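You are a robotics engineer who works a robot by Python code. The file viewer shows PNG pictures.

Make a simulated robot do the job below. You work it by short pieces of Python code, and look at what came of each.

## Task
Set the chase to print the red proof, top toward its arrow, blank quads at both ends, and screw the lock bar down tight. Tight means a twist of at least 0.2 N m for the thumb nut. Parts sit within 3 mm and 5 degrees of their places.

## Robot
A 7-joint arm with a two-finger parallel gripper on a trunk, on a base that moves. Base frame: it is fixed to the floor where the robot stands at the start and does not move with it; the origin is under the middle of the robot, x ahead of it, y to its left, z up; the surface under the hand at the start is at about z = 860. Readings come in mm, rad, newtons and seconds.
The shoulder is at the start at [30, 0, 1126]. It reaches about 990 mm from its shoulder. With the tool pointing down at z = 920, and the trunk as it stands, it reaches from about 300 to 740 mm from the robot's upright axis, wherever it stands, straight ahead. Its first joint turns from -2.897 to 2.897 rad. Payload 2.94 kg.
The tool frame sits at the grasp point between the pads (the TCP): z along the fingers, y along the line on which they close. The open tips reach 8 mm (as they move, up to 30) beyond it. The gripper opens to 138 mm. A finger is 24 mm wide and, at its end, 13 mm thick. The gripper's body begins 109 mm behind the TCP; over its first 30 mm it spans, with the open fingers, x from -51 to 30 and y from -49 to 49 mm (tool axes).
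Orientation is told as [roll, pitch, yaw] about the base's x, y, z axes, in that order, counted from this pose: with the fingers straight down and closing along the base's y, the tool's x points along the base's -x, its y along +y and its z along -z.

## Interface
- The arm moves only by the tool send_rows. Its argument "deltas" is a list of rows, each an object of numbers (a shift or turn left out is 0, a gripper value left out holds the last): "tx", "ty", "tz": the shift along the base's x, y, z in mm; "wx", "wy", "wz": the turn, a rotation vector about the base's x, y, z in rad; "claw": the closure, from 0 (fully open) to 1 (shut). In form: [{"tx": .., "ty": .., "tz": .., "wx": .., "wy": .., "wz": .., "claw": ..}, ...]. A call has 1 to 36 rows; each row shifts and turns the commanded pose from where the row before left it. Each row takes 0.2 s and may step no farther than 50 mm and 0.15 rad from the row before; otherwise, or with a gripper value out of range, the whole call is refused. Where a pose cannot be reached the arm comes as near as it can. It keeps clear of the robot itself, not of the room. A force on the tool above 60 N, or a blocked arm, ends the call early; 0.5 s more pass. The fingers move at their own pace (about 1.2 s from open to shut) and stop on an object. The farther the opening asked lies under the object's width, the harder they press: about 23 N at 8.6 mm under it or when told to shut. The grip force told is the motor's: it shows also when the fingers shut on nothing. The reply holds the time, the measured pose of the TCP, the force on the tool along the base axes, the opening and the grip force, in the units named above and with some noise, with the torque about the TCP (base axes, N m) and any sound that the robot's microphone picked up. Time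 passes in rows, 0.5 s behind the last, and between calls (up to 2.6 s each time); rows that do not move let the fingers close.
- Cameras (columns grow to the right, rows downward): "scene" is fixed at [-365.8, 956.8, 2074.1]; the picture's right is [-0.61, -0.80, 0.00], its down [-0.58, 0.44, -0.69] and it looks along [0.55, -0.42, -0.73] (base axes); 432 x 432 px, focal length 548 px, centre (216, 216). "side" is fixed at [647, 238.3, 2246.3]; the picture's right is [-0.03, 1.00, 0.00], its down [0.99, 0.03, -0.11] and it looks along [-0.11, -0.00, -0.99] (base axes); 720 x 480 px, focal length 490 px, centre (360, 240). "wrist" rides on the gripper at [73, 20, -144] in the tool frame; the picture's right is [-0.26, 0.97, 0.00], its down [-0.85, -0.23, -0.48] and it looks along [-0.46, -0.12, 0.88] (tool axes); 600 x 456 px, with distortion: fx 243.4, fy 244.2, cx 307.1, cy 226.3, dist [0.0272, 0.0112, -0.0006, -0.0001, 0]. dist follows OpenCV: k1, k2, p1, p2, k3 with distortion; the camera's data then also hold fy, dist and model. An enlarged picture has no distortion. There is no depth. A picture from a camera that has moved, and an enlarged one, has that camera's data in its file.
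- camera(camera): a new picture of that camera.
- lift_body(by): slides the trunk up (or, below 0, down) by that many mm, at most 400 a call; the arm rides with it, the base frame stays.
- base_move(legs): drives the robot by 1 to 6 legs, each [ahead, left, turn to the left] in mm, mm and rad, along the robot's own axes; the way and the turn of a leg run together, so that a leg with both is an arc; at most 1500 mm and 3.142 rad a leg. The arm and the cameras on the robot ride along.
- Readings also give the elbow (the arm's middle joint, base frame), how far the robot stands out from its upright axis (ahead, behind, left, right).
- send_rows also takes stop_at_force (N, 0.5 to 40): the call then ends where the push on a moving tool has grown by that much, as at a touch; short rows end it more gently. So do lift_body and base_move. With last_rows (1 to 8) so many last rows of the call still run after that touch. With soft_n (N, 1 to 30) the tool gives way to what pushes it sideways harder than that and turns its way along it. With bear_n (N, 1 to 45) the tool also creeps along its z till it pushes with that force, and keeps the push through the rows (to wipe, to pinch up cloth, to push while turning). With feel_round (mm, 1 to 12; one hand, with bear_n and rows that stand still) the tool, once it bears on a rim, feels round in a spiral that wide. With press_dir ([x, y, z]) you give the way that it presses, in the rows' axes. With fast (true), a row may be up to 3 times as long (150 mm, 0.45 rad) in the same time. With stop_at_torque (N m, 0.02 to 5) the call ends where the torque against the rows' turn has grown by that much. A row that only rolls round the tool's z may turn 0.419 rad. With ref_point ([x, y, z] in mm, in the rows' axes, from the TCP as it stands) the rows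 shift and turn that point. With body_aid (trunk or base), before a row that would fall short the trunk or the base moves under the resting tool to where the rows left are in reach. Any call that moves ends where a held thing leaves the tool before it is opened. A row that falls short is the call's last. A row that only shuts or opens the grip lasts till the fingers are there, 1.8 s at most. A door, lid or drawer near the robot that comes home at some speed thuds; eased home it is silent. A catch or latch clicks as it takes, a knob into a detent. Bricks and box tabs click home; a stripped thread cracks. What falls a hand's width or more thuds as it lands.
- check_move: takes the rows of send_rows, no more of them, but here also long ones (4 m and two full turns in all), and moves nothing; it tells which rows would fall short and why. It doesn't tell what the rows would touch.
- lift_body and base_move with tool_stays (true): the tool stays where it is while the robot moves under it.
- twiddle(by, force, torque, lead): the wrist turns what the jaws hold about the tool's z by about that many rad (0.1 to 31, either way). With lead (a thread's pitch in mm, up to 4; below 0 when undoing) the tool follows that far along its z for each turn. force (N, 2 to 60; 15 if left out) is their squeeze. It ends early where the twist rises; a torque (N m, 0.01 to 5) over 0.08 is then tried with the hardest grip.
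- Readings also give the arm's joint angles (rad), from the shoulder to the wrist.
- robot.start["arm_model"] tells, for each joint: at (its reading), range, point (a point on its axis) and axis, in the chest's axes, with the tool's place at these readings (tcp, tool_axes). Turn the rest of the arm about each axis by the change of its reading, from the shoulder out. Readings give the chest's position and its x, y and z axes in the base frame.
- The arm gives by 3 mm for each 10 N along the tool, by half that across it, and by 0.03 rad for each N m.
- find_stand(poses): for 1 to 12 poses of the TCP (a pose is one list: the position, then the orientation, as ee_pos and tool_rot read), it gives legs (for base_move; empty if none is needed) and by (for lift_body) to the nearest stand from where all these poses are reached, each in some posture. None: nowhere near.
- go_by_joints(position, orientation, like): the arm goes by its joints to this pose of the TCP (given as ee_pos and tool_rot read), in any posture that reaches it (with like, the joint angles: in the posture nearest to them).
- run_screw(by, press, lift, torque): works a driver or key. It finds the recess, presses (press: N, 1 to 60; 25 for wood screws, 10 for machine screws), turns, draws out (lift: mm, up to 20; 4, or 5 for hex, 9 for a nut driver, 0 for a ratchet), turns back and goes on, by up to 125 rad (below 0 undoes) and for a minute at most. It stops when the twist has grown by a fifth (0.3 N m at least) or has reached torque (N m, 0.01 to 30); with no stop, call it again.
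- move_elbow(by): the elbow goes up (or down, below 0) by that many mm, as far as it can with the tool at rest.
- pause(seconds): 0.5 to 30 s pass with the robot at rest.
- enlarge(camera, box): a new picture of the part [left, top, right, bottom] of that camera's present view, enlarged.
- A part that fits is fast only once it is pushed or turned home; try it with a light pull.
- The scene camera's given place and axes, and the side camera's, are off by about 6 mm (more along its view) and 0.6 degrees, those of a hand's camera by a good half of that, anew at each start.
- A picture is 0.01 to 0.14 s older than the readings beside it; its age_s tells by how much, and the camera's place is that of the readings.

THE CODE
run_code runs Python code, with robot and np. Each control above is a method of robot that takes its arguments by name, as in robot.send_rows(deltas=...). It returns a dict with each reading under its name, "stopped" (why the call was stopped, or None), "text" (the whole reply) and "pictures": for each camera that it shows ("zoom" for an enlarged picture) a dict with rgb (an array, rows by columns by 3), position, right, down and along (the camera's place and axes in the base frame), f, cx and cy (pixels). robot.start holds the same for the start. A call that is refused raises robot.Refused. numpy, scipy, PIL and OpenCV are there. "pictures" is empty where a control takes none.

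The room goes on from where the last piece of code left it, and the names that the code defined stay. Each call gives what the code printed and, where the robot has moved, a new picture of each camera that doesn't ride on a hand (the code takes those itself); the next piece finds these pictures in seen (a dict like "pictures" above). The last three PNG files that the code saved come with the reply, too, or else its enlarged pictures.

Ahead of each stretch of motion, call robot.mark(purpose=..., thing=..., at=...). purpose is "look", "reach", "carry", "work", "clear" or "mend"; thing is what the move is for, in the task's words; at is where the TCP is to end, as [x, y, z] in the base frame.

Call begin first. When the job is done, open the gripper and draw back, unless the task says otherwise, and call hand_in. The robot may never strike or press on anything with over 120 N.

Request:
begin()

```text
The code runs in /workdir/runs/start0.
time: 0.0
ee_pos: [348.0, 256.3, 1180.4]
tool_rot: [0.001, 0.002, 0.002]
wrist_force: [0.9, -0.7, -0.4]
moment: [0.0, -0.01, -0.01]
width: 137.8
gripper_force: 0.1
joint angles: [-0.649, 0.068, 0.03, 1.689, -0.002, 1.386, 0.679]
elbow: [74.5, 36.1, 1481.8]
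trunk travel left (down, up): [-347.0, 107.0]
robot x, y, heading: [1.5, 1.3, -0.003]
stands out: [399.0, 283.0, 349.0, 283.0]
chest position: [0.6, 0.1, 1125.8]
chest axes: [[1.0, 0.0, 0.0], [0.0, 1.0, 0.0], [0.0, 0.0, 1.0]]
at 0 s; pictures: scene, side
```

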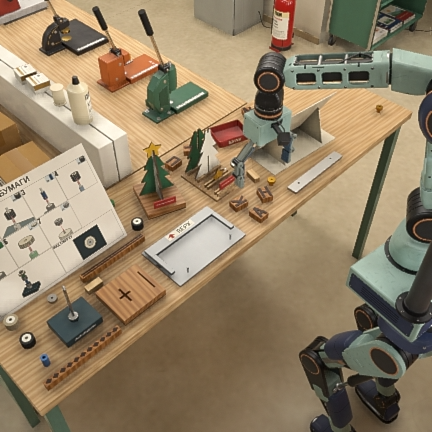

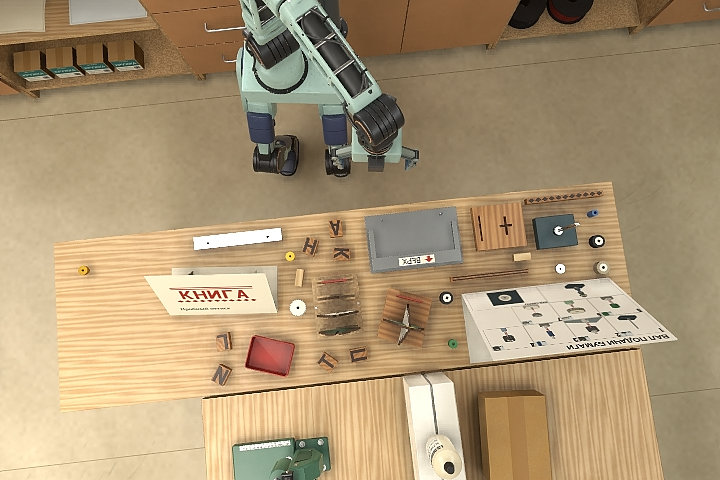

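```python
from PIL import Image
import json
print({k:v for k,v in robot.start.items() if k not in('pictures',)})
def sv(p,name,s=1):
    im=Image.fromarray(p['rgb'])
    if s!=1: im=im.resize((int(im.width*s),int(im.height*s)),Image.LANCZOS)
    im.save(name)
z1=robot.enlarge(camera='side',box=[270,190,480,330])['pictures']['zoom']; sv(z1,'a.png')
z2=robot.enlarge(camera='side',box=[130,210,340,350])['pictures']['zoom']; sv(z2,'b.png')
z3=robot.enlarge(camera='scene',box=[130,130,310,310])['pictures']['zoom']; sv(z3,'c.png')
print({k:v for k,v in z1.items() if k!='rgb'}, z1['rgb'].shape)
```

```text
{'stopped': None, 'text': 'time: 0.0\nee_pos: [348.0, 256.3, 1180.4]\ntool_rot: [0.001, 0.002, 0.002]\nwrist_force: [0.9, -0.7, -0.4]\nmoment: [0.0, -0.01, -0.01]\nwidth: 137.8\ngripper_force: 0.1\njoint angles: [-0.649, 0.068, 0.03, 1.689, -0.002, 1.386, 0.679]\nelbow: [74.5, 36.1, 1481.8]\ntrunk travel left (down, up): [-347.0, 107.0]\nrobot x, y, heading: [1.5, 1.3, -0.003]\nstands out: [399.0, 283.0, 349.0, 283.0]\nchest position: [0.6, 0.1, 1125.8]\nchest axes: [[1.0, 0.0, 0.0], [0.0, 1.0, 0.0], [0.0, 0.0, 1.0]]', 'time': 0.0, 'ee_pos': [348.0, 256.3, 1180.4], 'tool_rot': [0.001, 0.002, 0.002], 'wrist_force': [0.9, -0.7, -0.4], 'moment': [0.0, -0.01, -0.01], 'width': 137.8, 'gripper_force': 0.1, 'joint angles': [-0.649, 0.068, 0.03, 1.689, -0.002, 1.386, 0.679], 'elbow': [74.5, 36.1, 1481.8], 'trunk travel left (down, up)': [-347.0, 107.0], 'robot x, y, heading': [1.5, 1.3, -0.003], 'stands out': [399.0, 283.0, 349.0, 283.0], 'chest position': [0.6, 0.1, 1125.8], 'chest axes': [[1.0, 0.0, 0.0], [0.0, 1.0, 0.0], [0.0, 0.0, 1.0]], 'arm_model': {'at': [-0.64944, 0.0672, 0.02932, 1.68896, -0.00209, 1.38544, 0.67911], 'range': [[-2.86234, 2.86234], [-1.46608, 2.05949], [-2.56563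, 2.56563], [0.03491, 2.56563], [-2.86234, 2.86234], [-2.00713, 2.00713], [-3.00197, 3.00197]], 'point': [[30.0, 0.0, -140.0], [30.0, 0.0, 0.0], [35.8, 4.4, 107.8], [75.8, 36.1, 356.9], [166.4, 109.1, 369.9], [348.5, 256.0, 326.0], [348.5, 256.0, 256.0]], 'axis': [[0.0, 0.0, -1.0], [-0.6048, 0.7964, 0.0], [0.0535, 0.0406, 0.9977], [-0.6278, 0.7784, 0.002], [0.7648, 0.6173, -0.1843], [-0.6281, 0.7781, 0.0], [0.0, 0.0, -1.0]], 'slides': [False, False, False, False, False, False, False], 'tcp': [348.5, 256.0, 54.0], 'tool_axes': [[-1.0, 0.0, 0.0], [0.0, 1.0, 0.0], [0.0, 0.0, -1.0]]}}
{'position': array([ 647. ,  238.3, 2246.3]), 'right': array([-0.0262,  0.9997,  0.    ]), 'down': array([ 0.9933,  0.026 , -0.113 ]), 'along': array([-0.1129, -0.003 , -0.9936]), 'f': 1680.2, 'cx': 308.6, 'cy': 171.4, 'age_s': 0.058} (480, 720, 3)
at 0 s; pictures: a.png, b.png, c.png
```

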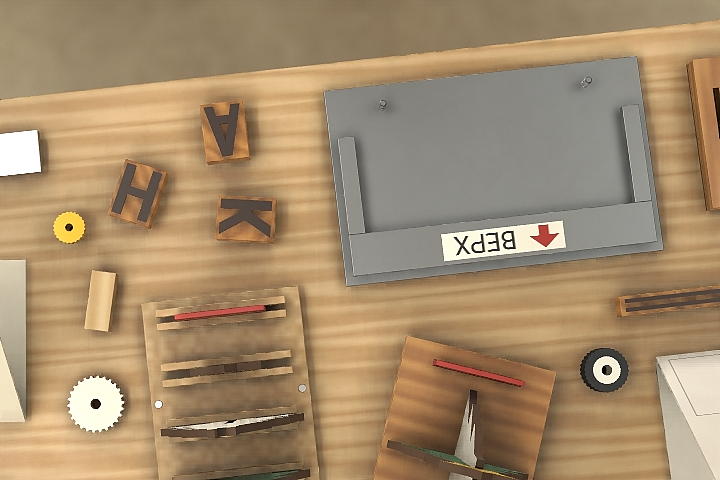

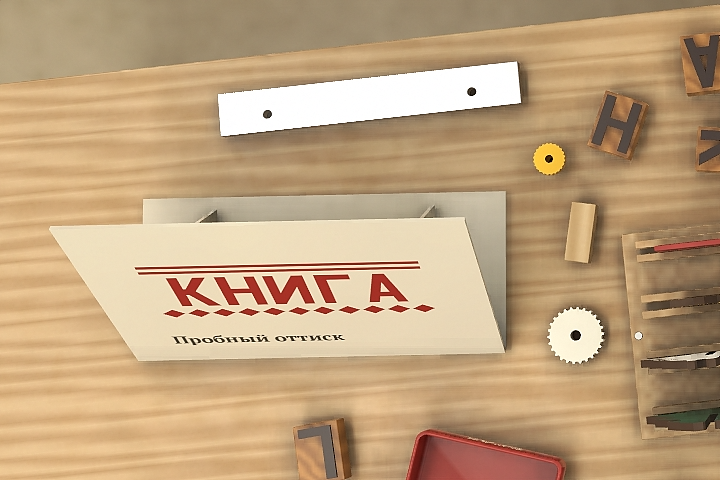

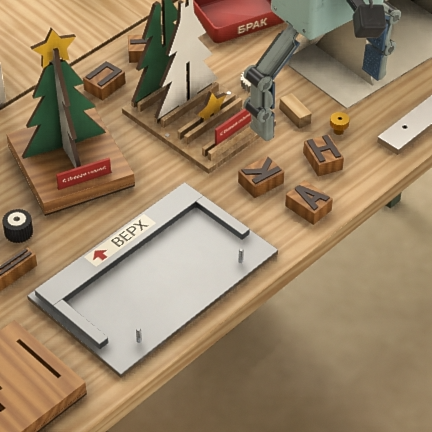

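```python
def ez(cam,box,name,s=1):
    z=robot.enlarge(camera=cam,box=box)['pictures']['zoom']; sv(z,name,s); return z
z1=ez('side',[195,310,375,430],'a.png',1.5)
z2=ez('side',[440,175,635,305],'b.png',1.5)
z3=ez('side',[155,260,275,340],'c.png',1.5)
```

```text
at 0 s; pictures: a.png, b.png, c.png
```

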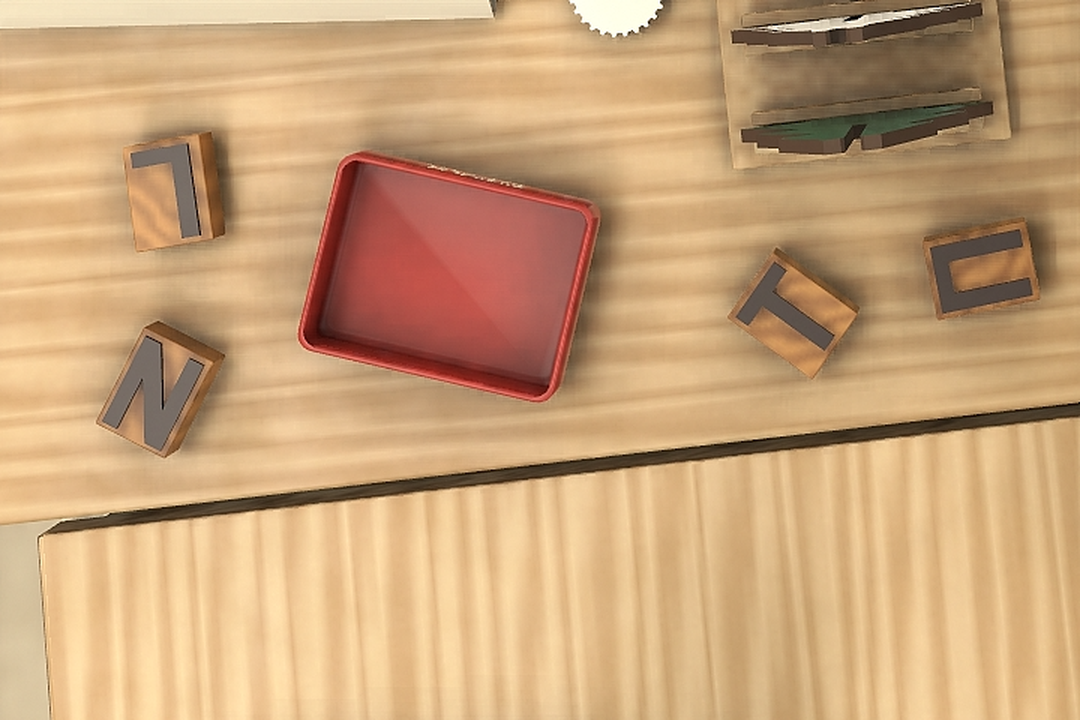

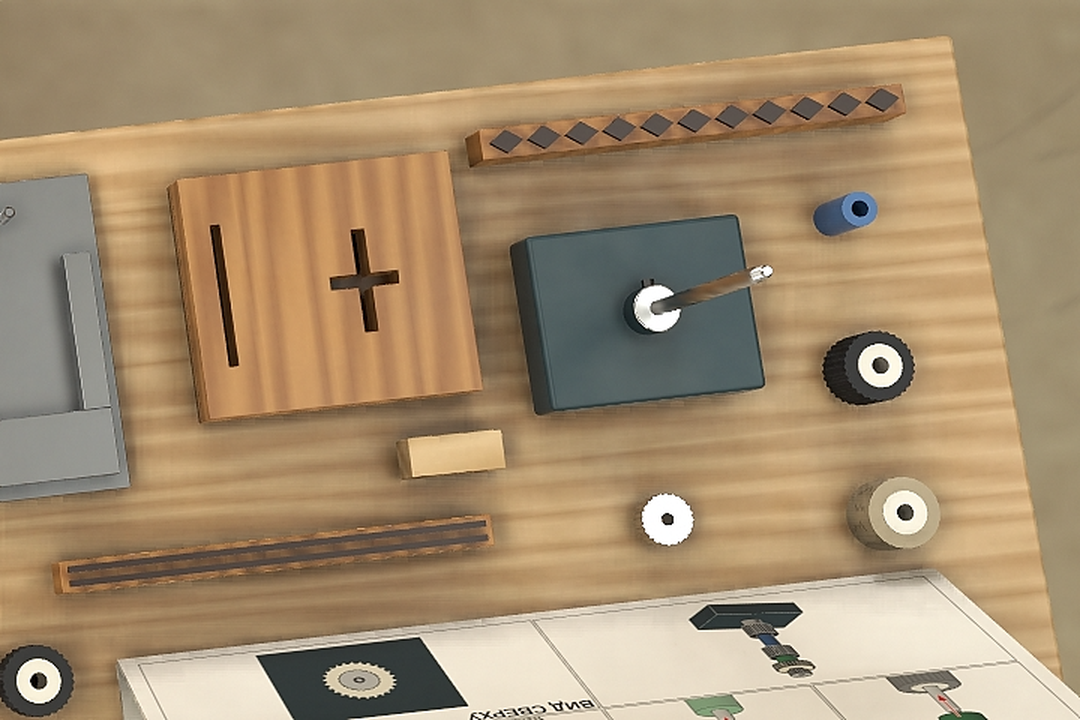

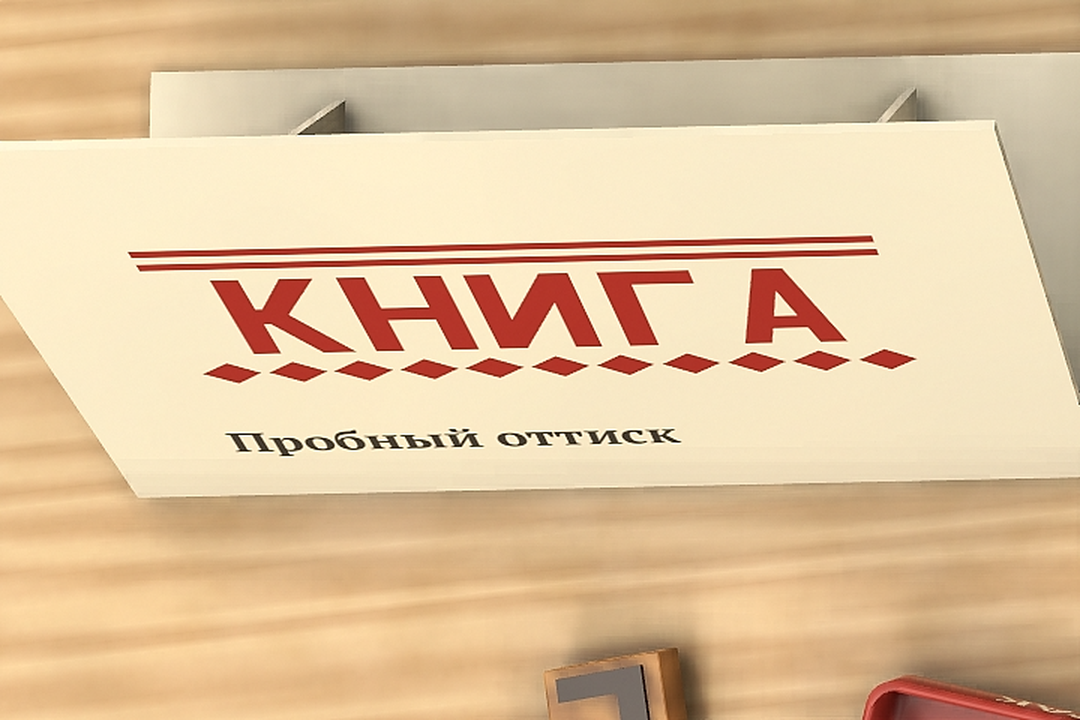

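```python
z1=ez('side',[355,200,475,280],'a.png',1.5)
z2=ez('side',[45,230,165,310],'b.png',1.5)
z3=ez('side',[255,210,375,290],'c.png',1.5)
```

```text
at 0 s; pictures: a.png, b.png, c.png
```

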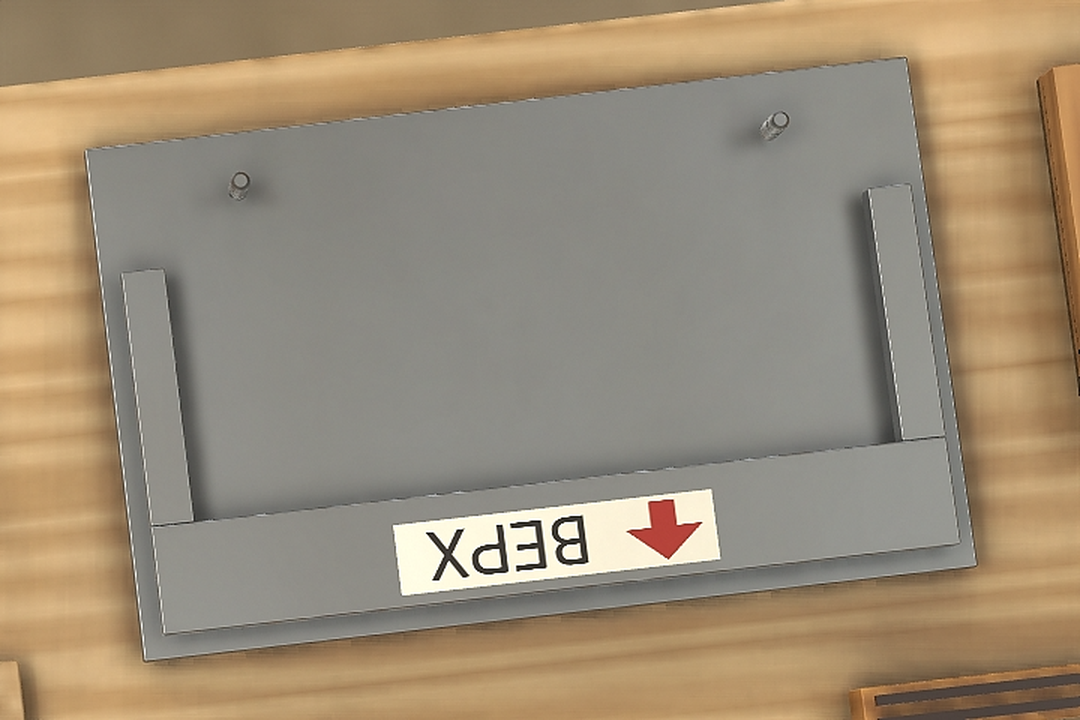

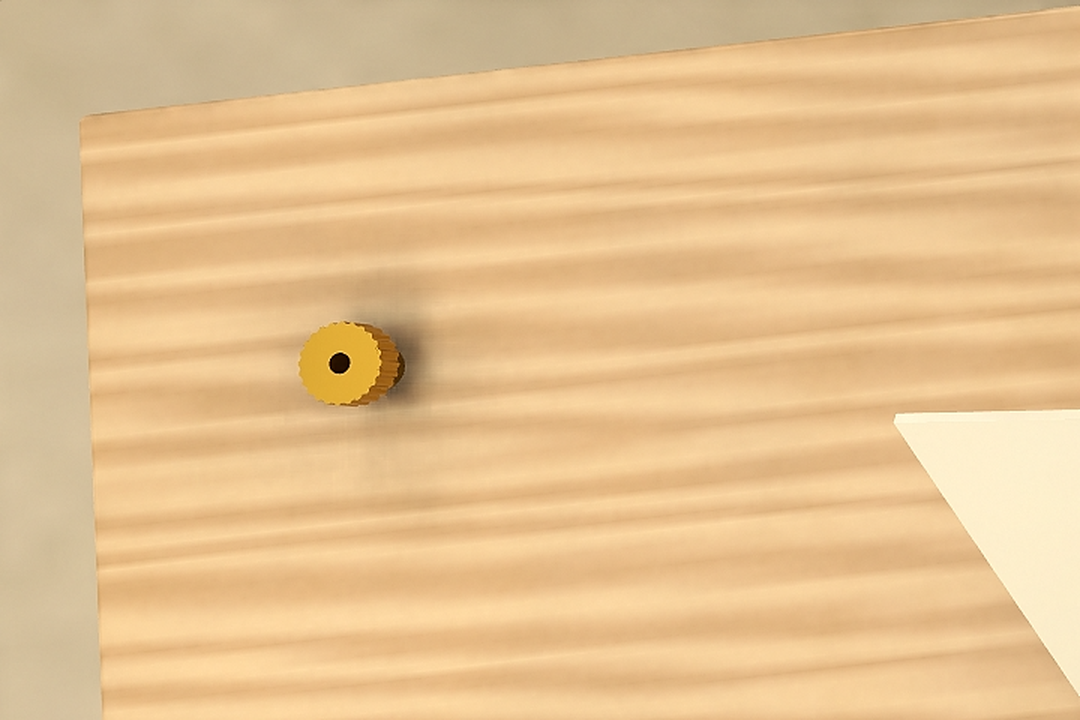

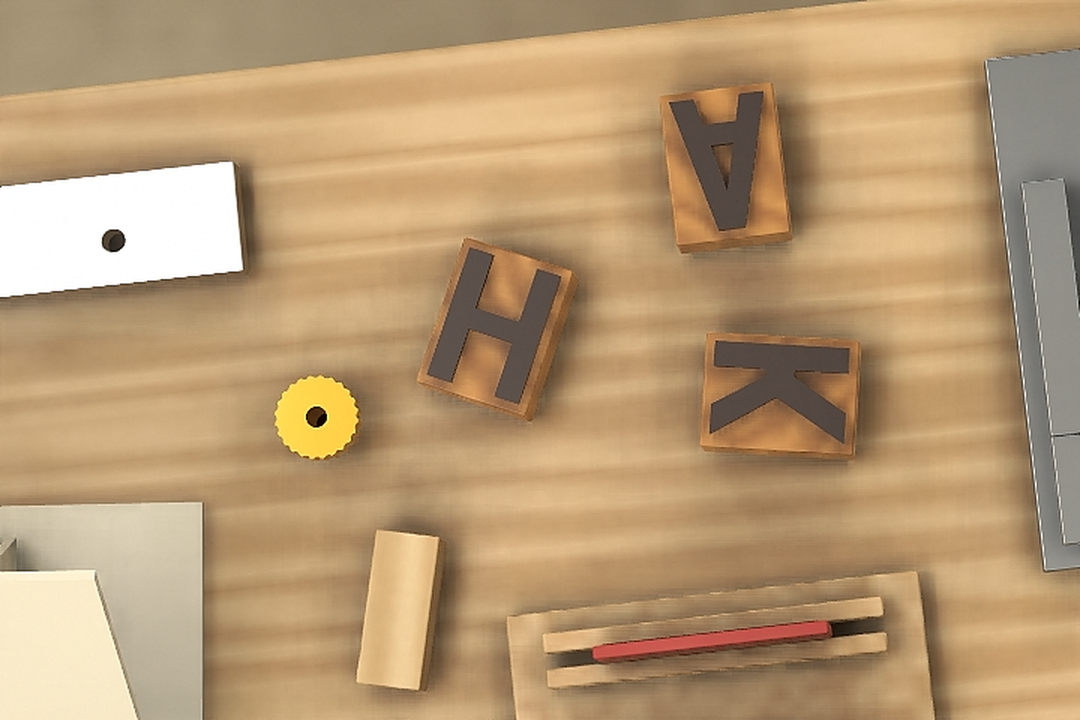

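```python
s1=ez('scene',[138,190,250,302],'a.png',2.2)
s2=ez('scene',[220,155,292,227],'b.png',2.2)
s3=ez('scene',[343,72,415,144],'c.png',2.2)
```

```text
at 0 s; pictures: a.png, b.png, c.png
```

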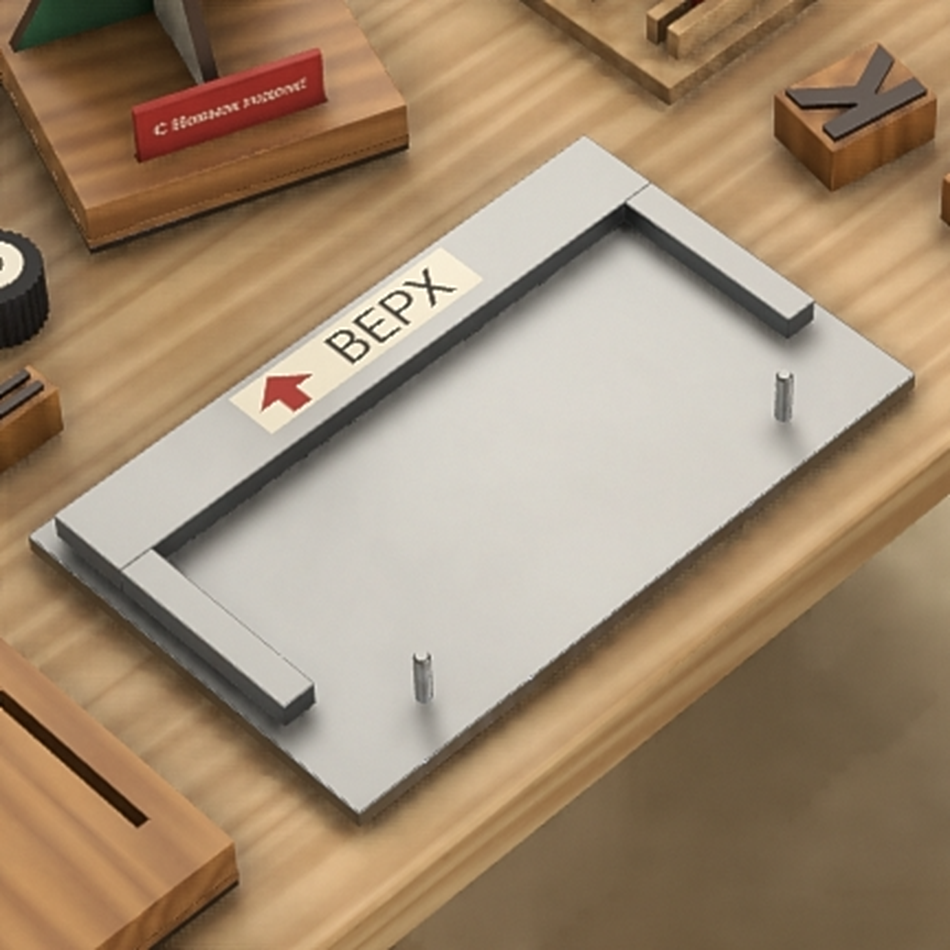

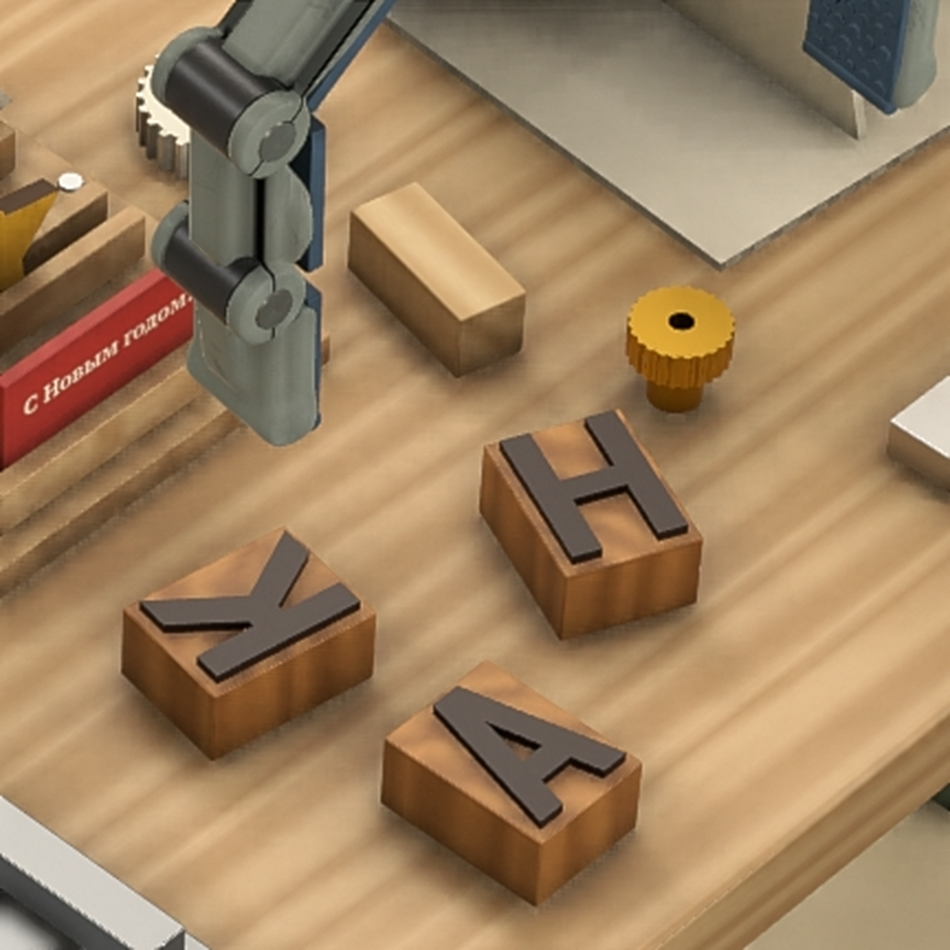

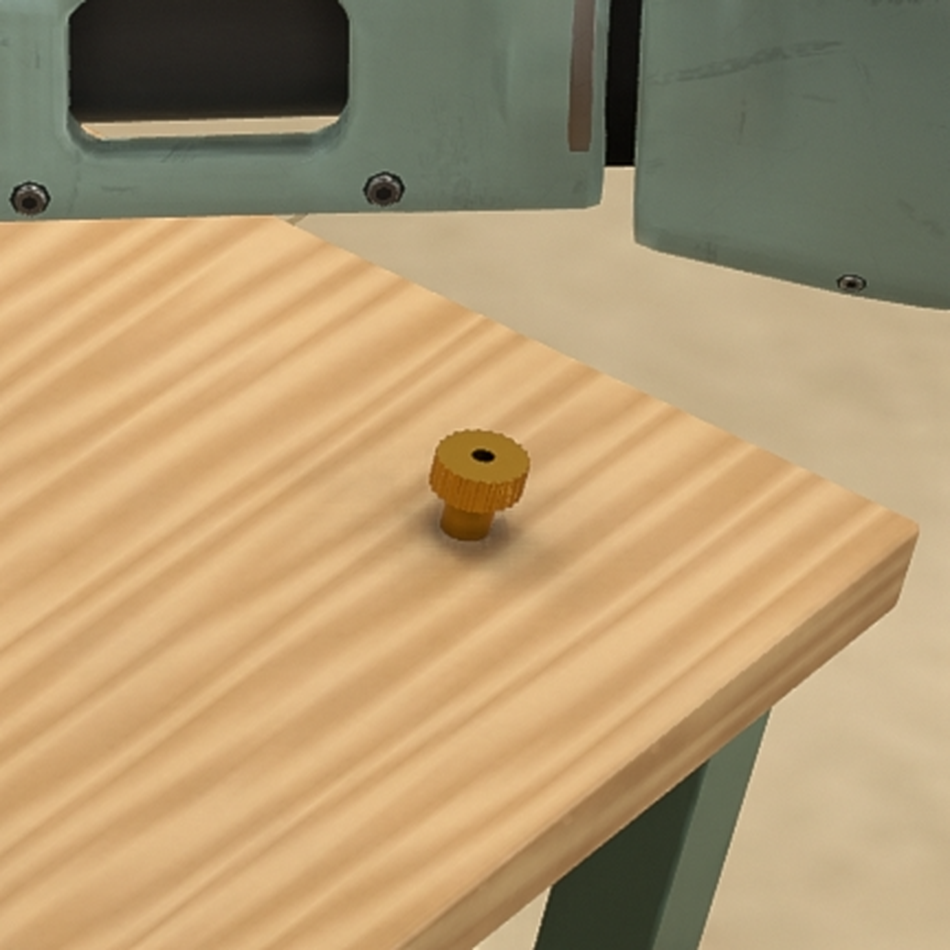

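```python
r=robot.camera(camera='wrist'); w0=r['pictures']['wrist']; sv(w0,'a.png',1.6)
print({k:v for k,v in w0.items() if k!='rgb'})
print(r['text'])
for c in('scene','side'): print({k:v for k,v in robot.start['pictures'][c].items() if k!='rgb'})
```

```text
{'position': array([ 274.1,  276. , 1324.6]), 'right': array([ 2.605e-01,  9.655e-01, -6.000e-04]), 'down': array([ 0.8488, -0.2287,  0.4767]), 'along': array([ 0.4601, -0.1247, -0.8791]), 'f': 243.4, 'cx': 307.1, 'cy': 226.3, 'fy': 244.2, 'dist': array([ 0.0272,  0.0112, -0.0006, -0.0001,  0.    ]), 'model': 'radial', 'age_s': 0.046}
taken
{'position': array([-365.8,  956.8, 2074.1]), 'right': array([-0.6065, -0.7951,  0.    ]), 'down': array([-0.5772,  0.4403, -0.6877]), 'along': array([ 0.5468, -0.4171, -0.726 ]), 'f': 548.0, 'cx': 216.0, 'cy': 216.0, 'age_s': 0.11}
{'position': array([ 647. ,  238.3, 2246.3]), 'right': array([-0.0262,  0.9997,  0.    ]), 'down': array([ 0.9933,  0.026 , -0.113 ]), 'along': array([-0.1129, -0.003 , -0.9936]), 'f': 490.0, 'cx': 360.0, 'cy': 240.0, 'age_s': 0.058}
at 0 s; pictures: a.png
```

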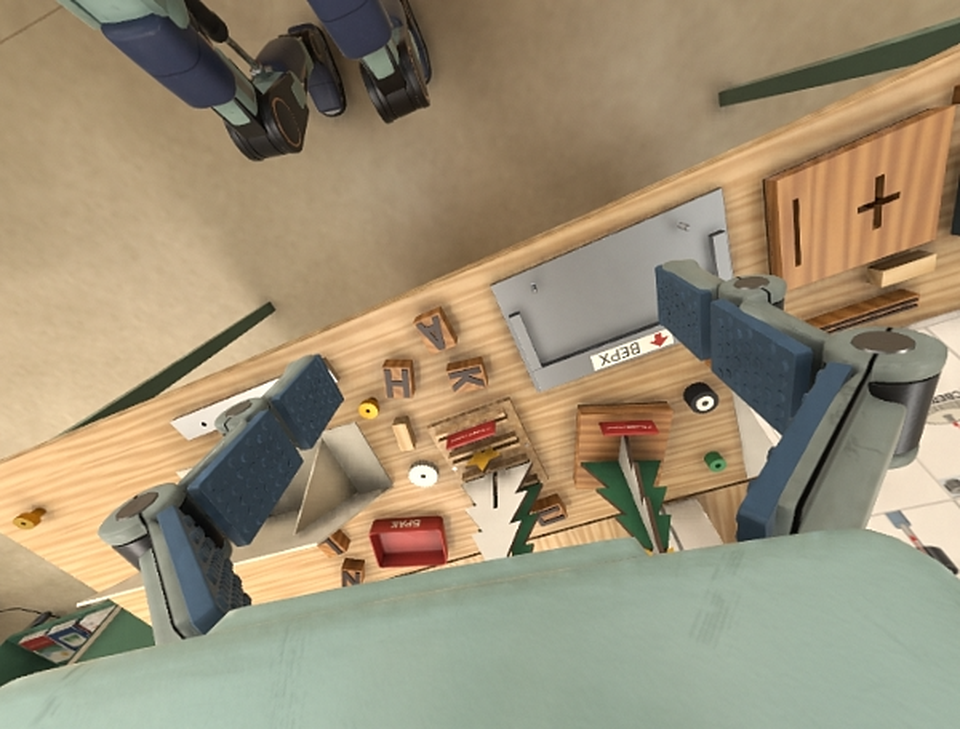

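```python
import cv2
from scipy.spatial.transform import Rotation as Rot
from scipy.optimize import least_squares
np.set_printoptions(precision=2,suppress=True,linewidth=160)
def ray(p,u,v):
    d=np.array(p['along'])+np.array(p['right'])*(u-p['cx'])/p['f']+np.array(p['down'])*(v-p['cy'])/p.get('fy',p['f'])
    return np.array(p['position'],float),d/np.linalg.norm(d)
def onz(p,u,v,z):
    o,d=ray(p,u,v); return o+d*(z-o[2])/d[2]
def proj(p,P):
    Q=np.asarray(P,float)-p['position']
    x=Q@p['right']/(Q@p['along']); y=Q@p['down']/(Q@p['along'])
    if 'dist' in p and p['dist'] is not None:
        k1,k2,p1,p2,k3=p['dist']; r2=x*x+y*y; k=1+k1*r2+k2*r2**2+k3*r2**3
        x,y=x*k+2*p1*x*y+p2*(r2+2*x*x), y*k+p1*(r2+2*y*y)+2*p2*x*y
    return np.stack([p['cx']+p['f']*x,p['cy']+p.get('fy',p['f'])*y],-1)
S0=robot.start['pictures']['side']; C0=robot.start['pictures']['scene']
for n,(u,v,z) in dict(A=(336,228,880),H=(310,246,880),K=(342,254,880),G=(224,341,880),I=(221,375,880),q1=(299,278,878),q2=(522,257,878),nut1=(290,256,885),nut2=(83,270,885),bar=(238,239,870),rule=(490,275,880),dia=(564,197,880),chase=(412,240,865)).items():
    print(n,onz(S0,u,v,z))
wa=ez('wrist',[295,105,465,255],'a.png',1.6)
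wb=ez('wrist',[205,180,325,290],'b.png',1.6)
print({k:v for k,v in wa.items() if k!='rgb'},wa['rgb'].shape)
```

```text
A [459.54 165.77 880.  ]
H [512.34  94.54 880.  ]
K [532.47 184.87 880.  ]
G [ 780.17 -131.34  880.  ]
I [ 871.26 -134.26  880.  ]
q1 [602.49  67.07 878.  ]
q2 [527.52 688.79 878.  ]
nut1 [542.27  40.42 885.  ]
nut2 [ 596.28 -532.54  885.  ]
bar [ 496.81 -110.78  870.  ]
rule [580.3  598.52 880.  ]
dia [353.96 809.05 880.  ]
chase [486.18 381.62 865.  ]
{'position': array([ 274.1,  276. , 1324.6]), 'right': array([ 0.26,  0.97, -0.  ]), 'down': array([ 0.85, -0.23,  0.48]), 'along': array([ 0.46, -0.12, -0.88]), 'f': 742.5, 'cx': 80.6, 'cy': 365.7, 'age_s': 0.046} (453, 600, 3)
at 0 s; pictures: a.png, b.png
```

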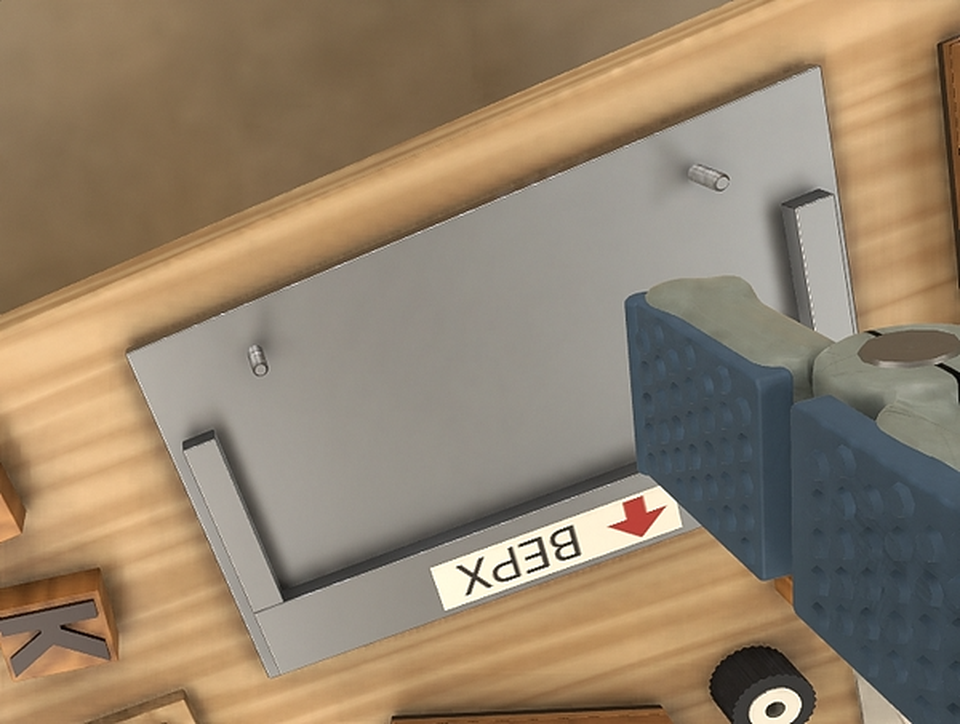

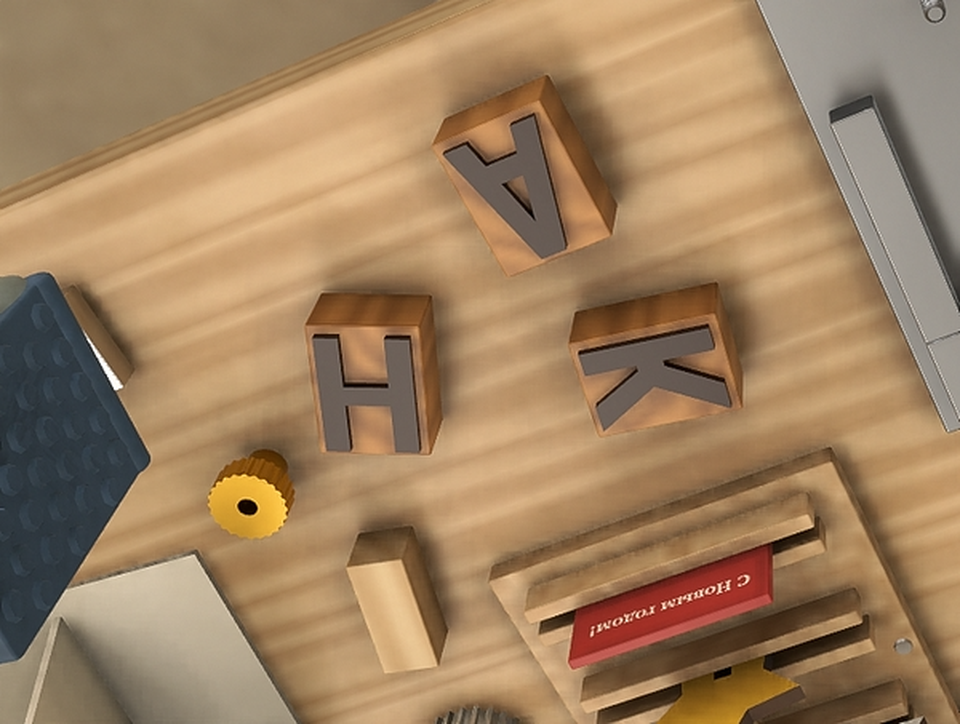

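```python
for p in (z1,z2,z3,S0): p['cam']='side'
for p in (s1,s2,s3,C0): p['cam']='scene'
for p in (wa,wb,w0): p['cam']='wrist'
OBS=[]
def add(p,s,**kw):
    for n,(u,v) in kw.items(): OBS.append((n,p,u/s,v/s))
add(z1,1.5,pNR=(86,150),pNL=(906,57),pFL=(976,565),rRo=(122,273),rRi=(164,269),rLi=(868,188),rLo=(911,183),cR=(193,521),cL=(902,440),sR=(240,181),sL=(780,120),arrow=(669,559),lab1=(393,525),lab2=(402,596))
add(s1,2.2,pNR=(914,376),pNL=(360,815),pFL=(30,540),rRo=(814,302),rRi=(788,320),rLi=(314,683),rLo=(283,708),cR=(626,203),cL=(154,549),sR=(785,375),sL=(422,657),arrow=(268,371),lab1=(483,279),lab2=(443,248))
add(wa,1.6,pNR=(126,353),pNL=(820,66),rRo=(184,450),rRi=(214,439),rLi=(795,208),rLo=(833,194),cR=(283,602),sR=(261,369),sL=(721,183),arrow=(643,537),lab1=(430,569),lab2=(445,611))
add(z3,1.5,n1=(316,417),A1=(660,96),A2=(773,83),A3=(790,232),A4=(677,246),H1=(465,238),H2=(574,270),H3=(527,416),H4=(417,381),K1=(708,333),K2=(860,340),K3=(854,454),K4=(701,446),q11=(377,530),q12=(440,537),q13=(420,689),q14=(357,683))
add(s2,2.2,n1=(681,321),A1=(641,762),A2=(540,843),A3=(384,741),A4=(486,661),H1=(702,540),H2=(566,577),H3=(483,446),H4=(619,409),K1=(375,609),K2=(215,698),K3=(123,608),K4=(284,527),q11=(524,292),q12=(459,320),q13=(350,208),q14=(416,182),A2b=(538,905),H2b=(562,639),K2b=(213,760),q12b=(457,377))
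add(wb,1.6,n1=(247,507),A1=(433,146),A2=(540,103),A3=(612,235),A4=(510,276),H1=(305,324),H2=(422,326),H3=(431,455),H4=(321,452),K1=(570,344),K2=(717,313),K3=(742,407),K4=(601,436),q11=(347,566),q12=(406,558),q13=(439,666),q14=(386,673),A2b=(548,75),H2b=(432,295),K2b=(718,283),q12b=(413,527))
add(z2,1.5,n2=(339,363)); add(s3,2.2,n2=(483,456))
CORR={c:np.zeros(6) for c in('side','scene','wrist')}
def fix(p,c=None):
    c=CORR[p['cam']] if c is None else c
    M=np.array([p['right'],p['down'],p['along']]).T
    M2=M@Rot.from_rotvec(c[3:]).as_matrix()
    q=dict(p); q['position']=p['position']+M@c[:3]; q['right'],q['down'],q['along']=M2.T
    return q
def tri(obs):
    A=np.zeros((3,3));b=np.zeros(3)
    for p,u,v in obs:
        o,d=ray(p,u,v); M=np.eye(3)-np.outer(d,d); A+=M;b+=M@o
    return np.linalg.solve(A,b)
def bundle():
    names=sorted({o[0] for o in OBS}); cams=list(CORR)
    X0=np.array([tri([(fix(p),u,v) for n,p,u,v in OBS if n==m]) for m in names])
    def res(x):
        c={k:x[6*i:6*i+6] for i,k in enumerate(cams)}; X=dict(zip(names,x[18:].reshape(-1,3))); r=[]
        cache={}
        for n,p,u,v in OBS:
            if id(p) not in cache: cache[id(p)]=fix(p,c[p['cam']])
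            r+=list((proj(cache[id(p)],X[n])-[u,v])/0.7)
        for k in cams:
            s=0.55 if k=='wrist' else 1
            r+=list(c[k][:3]/(s*np.array([4,4,7])))+list(c[k][3:]/(s*0.007))
        for g in (['pNR','pNL','pFL'],['rRo','rRi','rLi','rLo','cR','cL'],['n1','n2'],['sR','sL'],[a+b for a in 'AHK' for b in '1234'],['A2b','H2b','K2b','q12b']):
            zz=np.array([X[n][2] for n in g]); r+=list((zz-zz.mean())/0.1)
        return np.array(r)
    s=least_squares(res,np.r_[np.concatenate([CORR[k] for k in cams]),X0.ravel()],x_scale='jac')
    for i,k in enumerate(cams): CORR[k]=s.x[6*i:6*i+6]; print(k,CORR[k][:3],np.degrees(CORR[k][3:]))
    print('rms',np.sqrt(np.mean(s.fun**2)),np.abs(s.fun).max())
    return dict(zip(names,s.x[18:].reshape(-1,3)))
X=bundle()
for n in X: print(n,X[n])
D=lambda a,b:round(float(np.linalg.norm(X[a]-X[b])),2)
print('inner',D('cR','cL'),D('rRi','rLi'),'rail',D('cR','rRi'),D('cL','rLi'),'studs',D('sR','sL'))
for a in('A','H','K','q1'): print(a,[D(a+str(i+1),a+str((i+1)%4+1)) for i in range(4)])
```

```text
side [-1.2  -3.07  0.01] [ 0.35 -0.18  0.13]
scene [ 5.75  0.54 -3.81] [-0.17  0.18  0.07]
wrist [2.08 1.45 3.32] [-0.07 -0.03  0.18]
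rms 0.5469131505869189 1.8216569149332227
A1 [429.18 138.51 889.01]
A2 [424.36 173.17 889.02]
A2b [423.76 172.92 868.7 ]
A3 [470.41 180.12 888.97]
A4 [475.59 145.49 888.97]
H1 [474.78  79.45 888.98]
H2 [484.44 113.58 889.02]
H2b [484.42 113.23 868.7 ]
H3 [529.93 100.1  889.02]
H4 [519.83  66.02 889.  ]
K1 [502.97 155.63 889.02]
K2 [503.95 202.73 889.01]
K2b [504.05 202.6  868.7 ]
K3 [539.18 201.46 889.01]
K4 [537.71 154.6  888.98]
arrow [538.5  422.13 890.25]
cL [499.77 494.21 887.23]
cR [530.31 275.45 887.23]
lab1 [530.24 337.23 888.65]
lab2 [551.86 340.19 888.2 ]
n1 [531.96  35.74 891.68]
n2 [ 584.73 -537.26  891.7 ]
pFL [537.01 519.69 875.67]
pNL [377.33 497.64 875.71]
pNR [413.02 239.64 875.69]
q11 [566.21  55.43 886.84]
q12 [567.93  75.22 887.25]
q12b [567.99  74.62 868.7 ]
q13 [614.58  70.46 887.84]
q14 [613.15  50.88 886.88]
rLi [421.16 483.75 887.24]
rLo [419.4  496.99 887.23]
rRi [451.86 264.68 887.23]
rRo [453.32 251.92 887.21]
sL [402.18 454.39 897.92]
sR [425.32 287.62 897.92]
inner 220.88 221.21 rail 79.18 79.3 studs 168.37
A [34.99, 46.57, 35.01, 46.93]
H [35.47, 47.44, 35.54, 47.01]
K [47.11, 35.25, 46.88, 34.76]
q1 [19.87, 46.89, 19.66, 47.16]
at 0 s; pictures: none, as the robot has not moved
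```

```python
from PIL import ImageDraw
def zoom_at(cam,P,k=6):
    """enlarged picture centred on world point P"""
    base={'side':S0,'scene':C0}.get(cam)
    if base is None:
        base=robot.camera(camera=cam)['pictures'][cam]; base['cam']=cam
    u,v=proj(fix(base),P); h,w=base['rgb'].shape[:2]
    bw,bh=w/k,h/k
    l=int(round(np.clip(u-bw/2,0,w-bw))); t=int(round(np.clip(v-bh/2,0,h-bh)))
    z=robot.enlarge(camera=cam,box=[l,t,l+int(round(bw)),t+int(round(bh))])['pictures']['zoom']; z['cam']=cam
    return z
def ortho(p,c,z,ang=0,W=260,H=100,s=4,grid=10,raw=False):
    """view from above as the robot sees it: up = +x (turned by ang), left = +y. labels: offsets from c"""
    q=fix(p); ex=np.array([np.cos(ang),np.sin(ang),0]); ey=np.array([-np.sin(ang),np.cos(ang),0])
    a=(H/2-(np.arange(int(H*s))+.5)/s)[:,None,None]; b=(W/2-(np.arange(int(W*s))+.5)/s)[None,:,None]
    P=np.array([c[0],c[1],z])+a*ex+b*ey
    uv=(proj(q,P)-.5).astype(np.float32)
    im=cv2.remap(q['rgb'],uv[...,0],uv[...,1],cv2.INTER_CUBIC)
    if raw: return im
    im=Image.fromarray(im); d=ImageDraw.Draw(im,'RGBA')
    if grid:
        for g in np.arange(-(W//2//grid)*grid,W/2+.1,grid):
            u=(W/2-g)*s; d.line([u,0,u,H*s],fill=(0,255,255,110 if g==0 else 45)); d.text((u+1,1),str(int(g)),fill=(0,0,255,255))
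        for g in np.arange(-(H//2//grid)*grid,H/2+.1,grid):
            v=(H/2-g)*s; d.line([0,v,W*s,v],fill=(0,255,255,110 if g==0 else 45)); d.text((1,v+1),str(int(g)),fill=(0,0,255,255))
    return im
def stack(ims,name,horiz=False):
    if horiz:
        o=Image.new('RGB',(sum(i.width for i in ims),max(i.height for i in ims))); x=0
        for i in ims: o.paste(i,(x,0)); x+=i.width
    else:
        o=Image.new('RGB',(max(i.width for i in ims),sum(i.height for i in ims))); y=0
        for i in ims: o.paste(i,(0,y)); y+=i.height
    o.save(name)
ZT=868.7
G={n:onz(fix(S0),u,v,ZT+h) for n,(u,v,h) in dict(A=(336,228,20),H=(310,246,20),K=(342,254,20),G=(223,342,20),I=(221,375,20),q1=(299,278,18),q2=(522,257,18),nut1=(290,256,23),nut2=(83,270,23),bar=(238,239,10),rule=(490,275,20),dia=(565,197,20),chase=(412,240,18)).items()}
SZ={n:zoom_at('side',G[n]) for n in G}
CZ={n:zoom_at('scene',G[n],4 if n in('bar','rule','dia','chase') else 6) for n in G}
for n in G: print(n,G[n])
stack([ortho(SZ[n],G[n],G[n][2],0,260,70) for n in('rule','dia','bar')],'a.png')
stack([ortho(SZ[n],G[n],G[n][2],0,80,80,5) for n in('G','I','q2')],'b.png',True)
stack([Image.fromarray(CZ[n]['rgb']) for n in('rule','dia','bar')],'c.png',True)
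for uv in[(54,243),(611,181),(59,410),(202,399),(640,349)]: print('table',onz(fix(S0),*uv,ZT))
```

```text
A [449.26 160.45 888.7 ]
H [501.65  89.49 888.7 ]
K [521.89 179.34 888.7 ]
G [ 770.34 -138.09  888.7 ]
I [ 858.08 -138.46  888.7 ]
q1 [591.29  62.04 886.7 ]
q2 [518.08 679.94 886.7 ]
nut1 [531.19  35.32 891.7 ]
nut2 [ 583.84 -536.59  891.7 ]
bar [ 485.65 -115.    878.7 ]
rule [570.33 590.18 888.7 ]
dia [345.73 802.79 888.7 ]
chase [477.77 373.7  886.7 ]
table [ 508.39 -639.13  868.7 ]
table [291.47 944.05 868.7 ]
table [ 965.06 -580.27  868.7 ]
table [ 926.3  -192.17  868.7 ]
table [ 762.87 1006.46  868.7 ]
at 0 s; pictures: a.png, b.png, c.png
```

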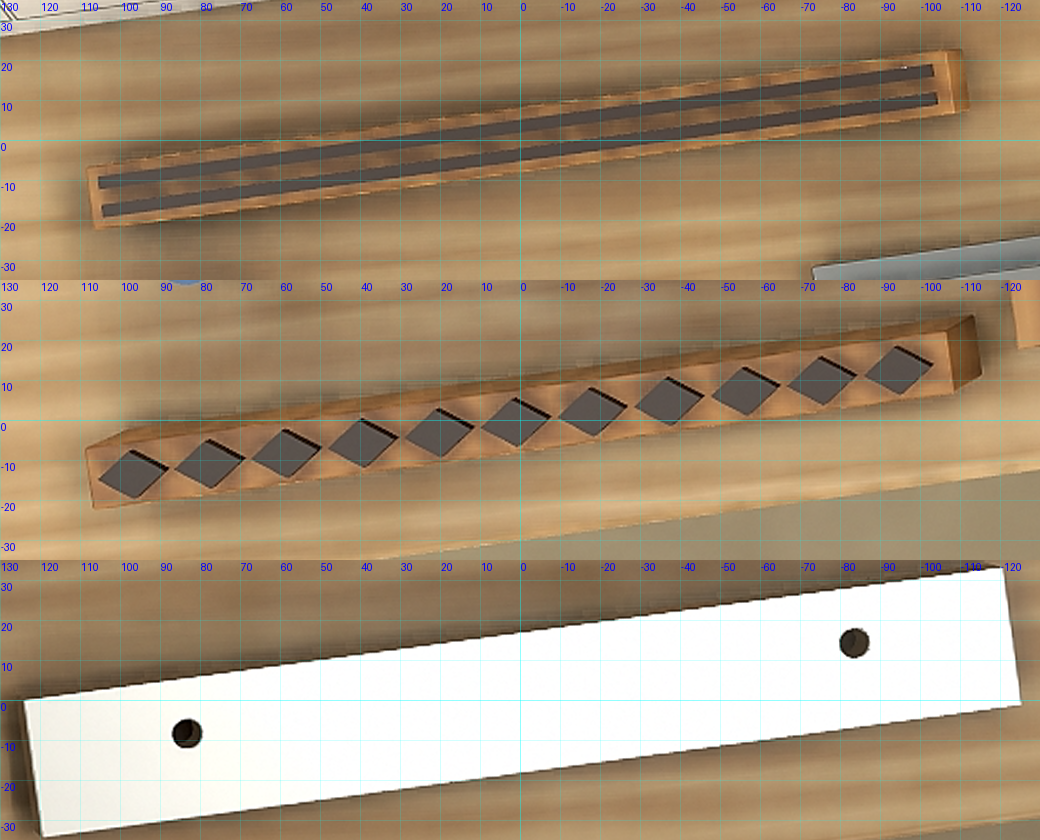

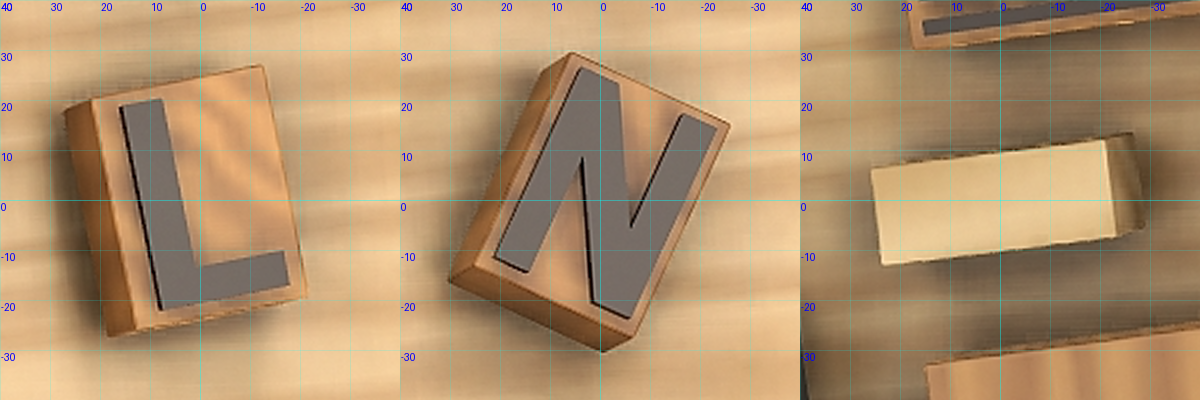

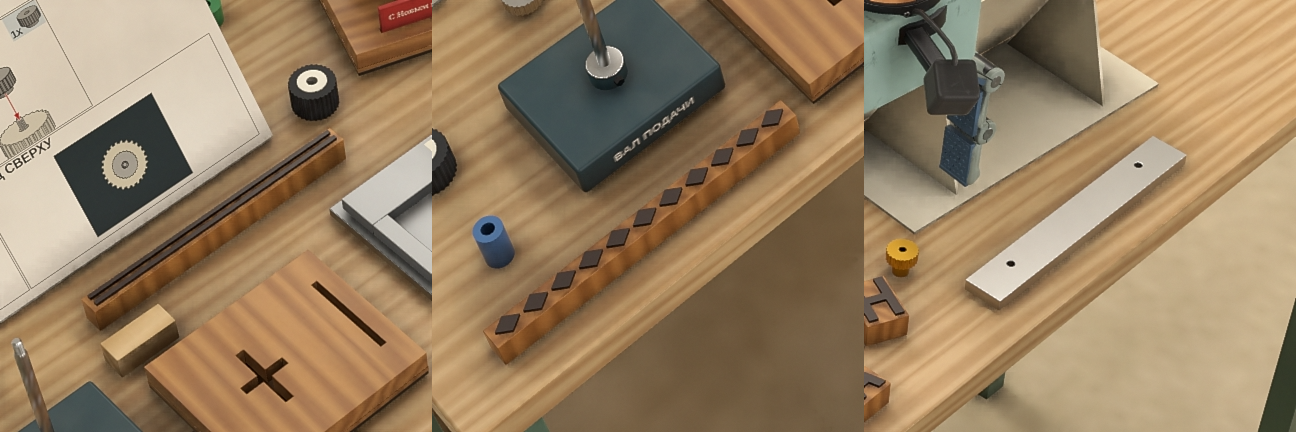

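```python
g1=ez('scene',[215,85,325,195],'a.png',2.2); g1['cam']='scene'
g2=ez('side',[315,115,435,195],'b.png',1.5); g2['cam']='side'
g3=ez('scene',[0,130,220,350],'c.png',2.2); g3['cam']='scene'
```

```text
at 0 s; pictures: a.png, b.png, c.png
```

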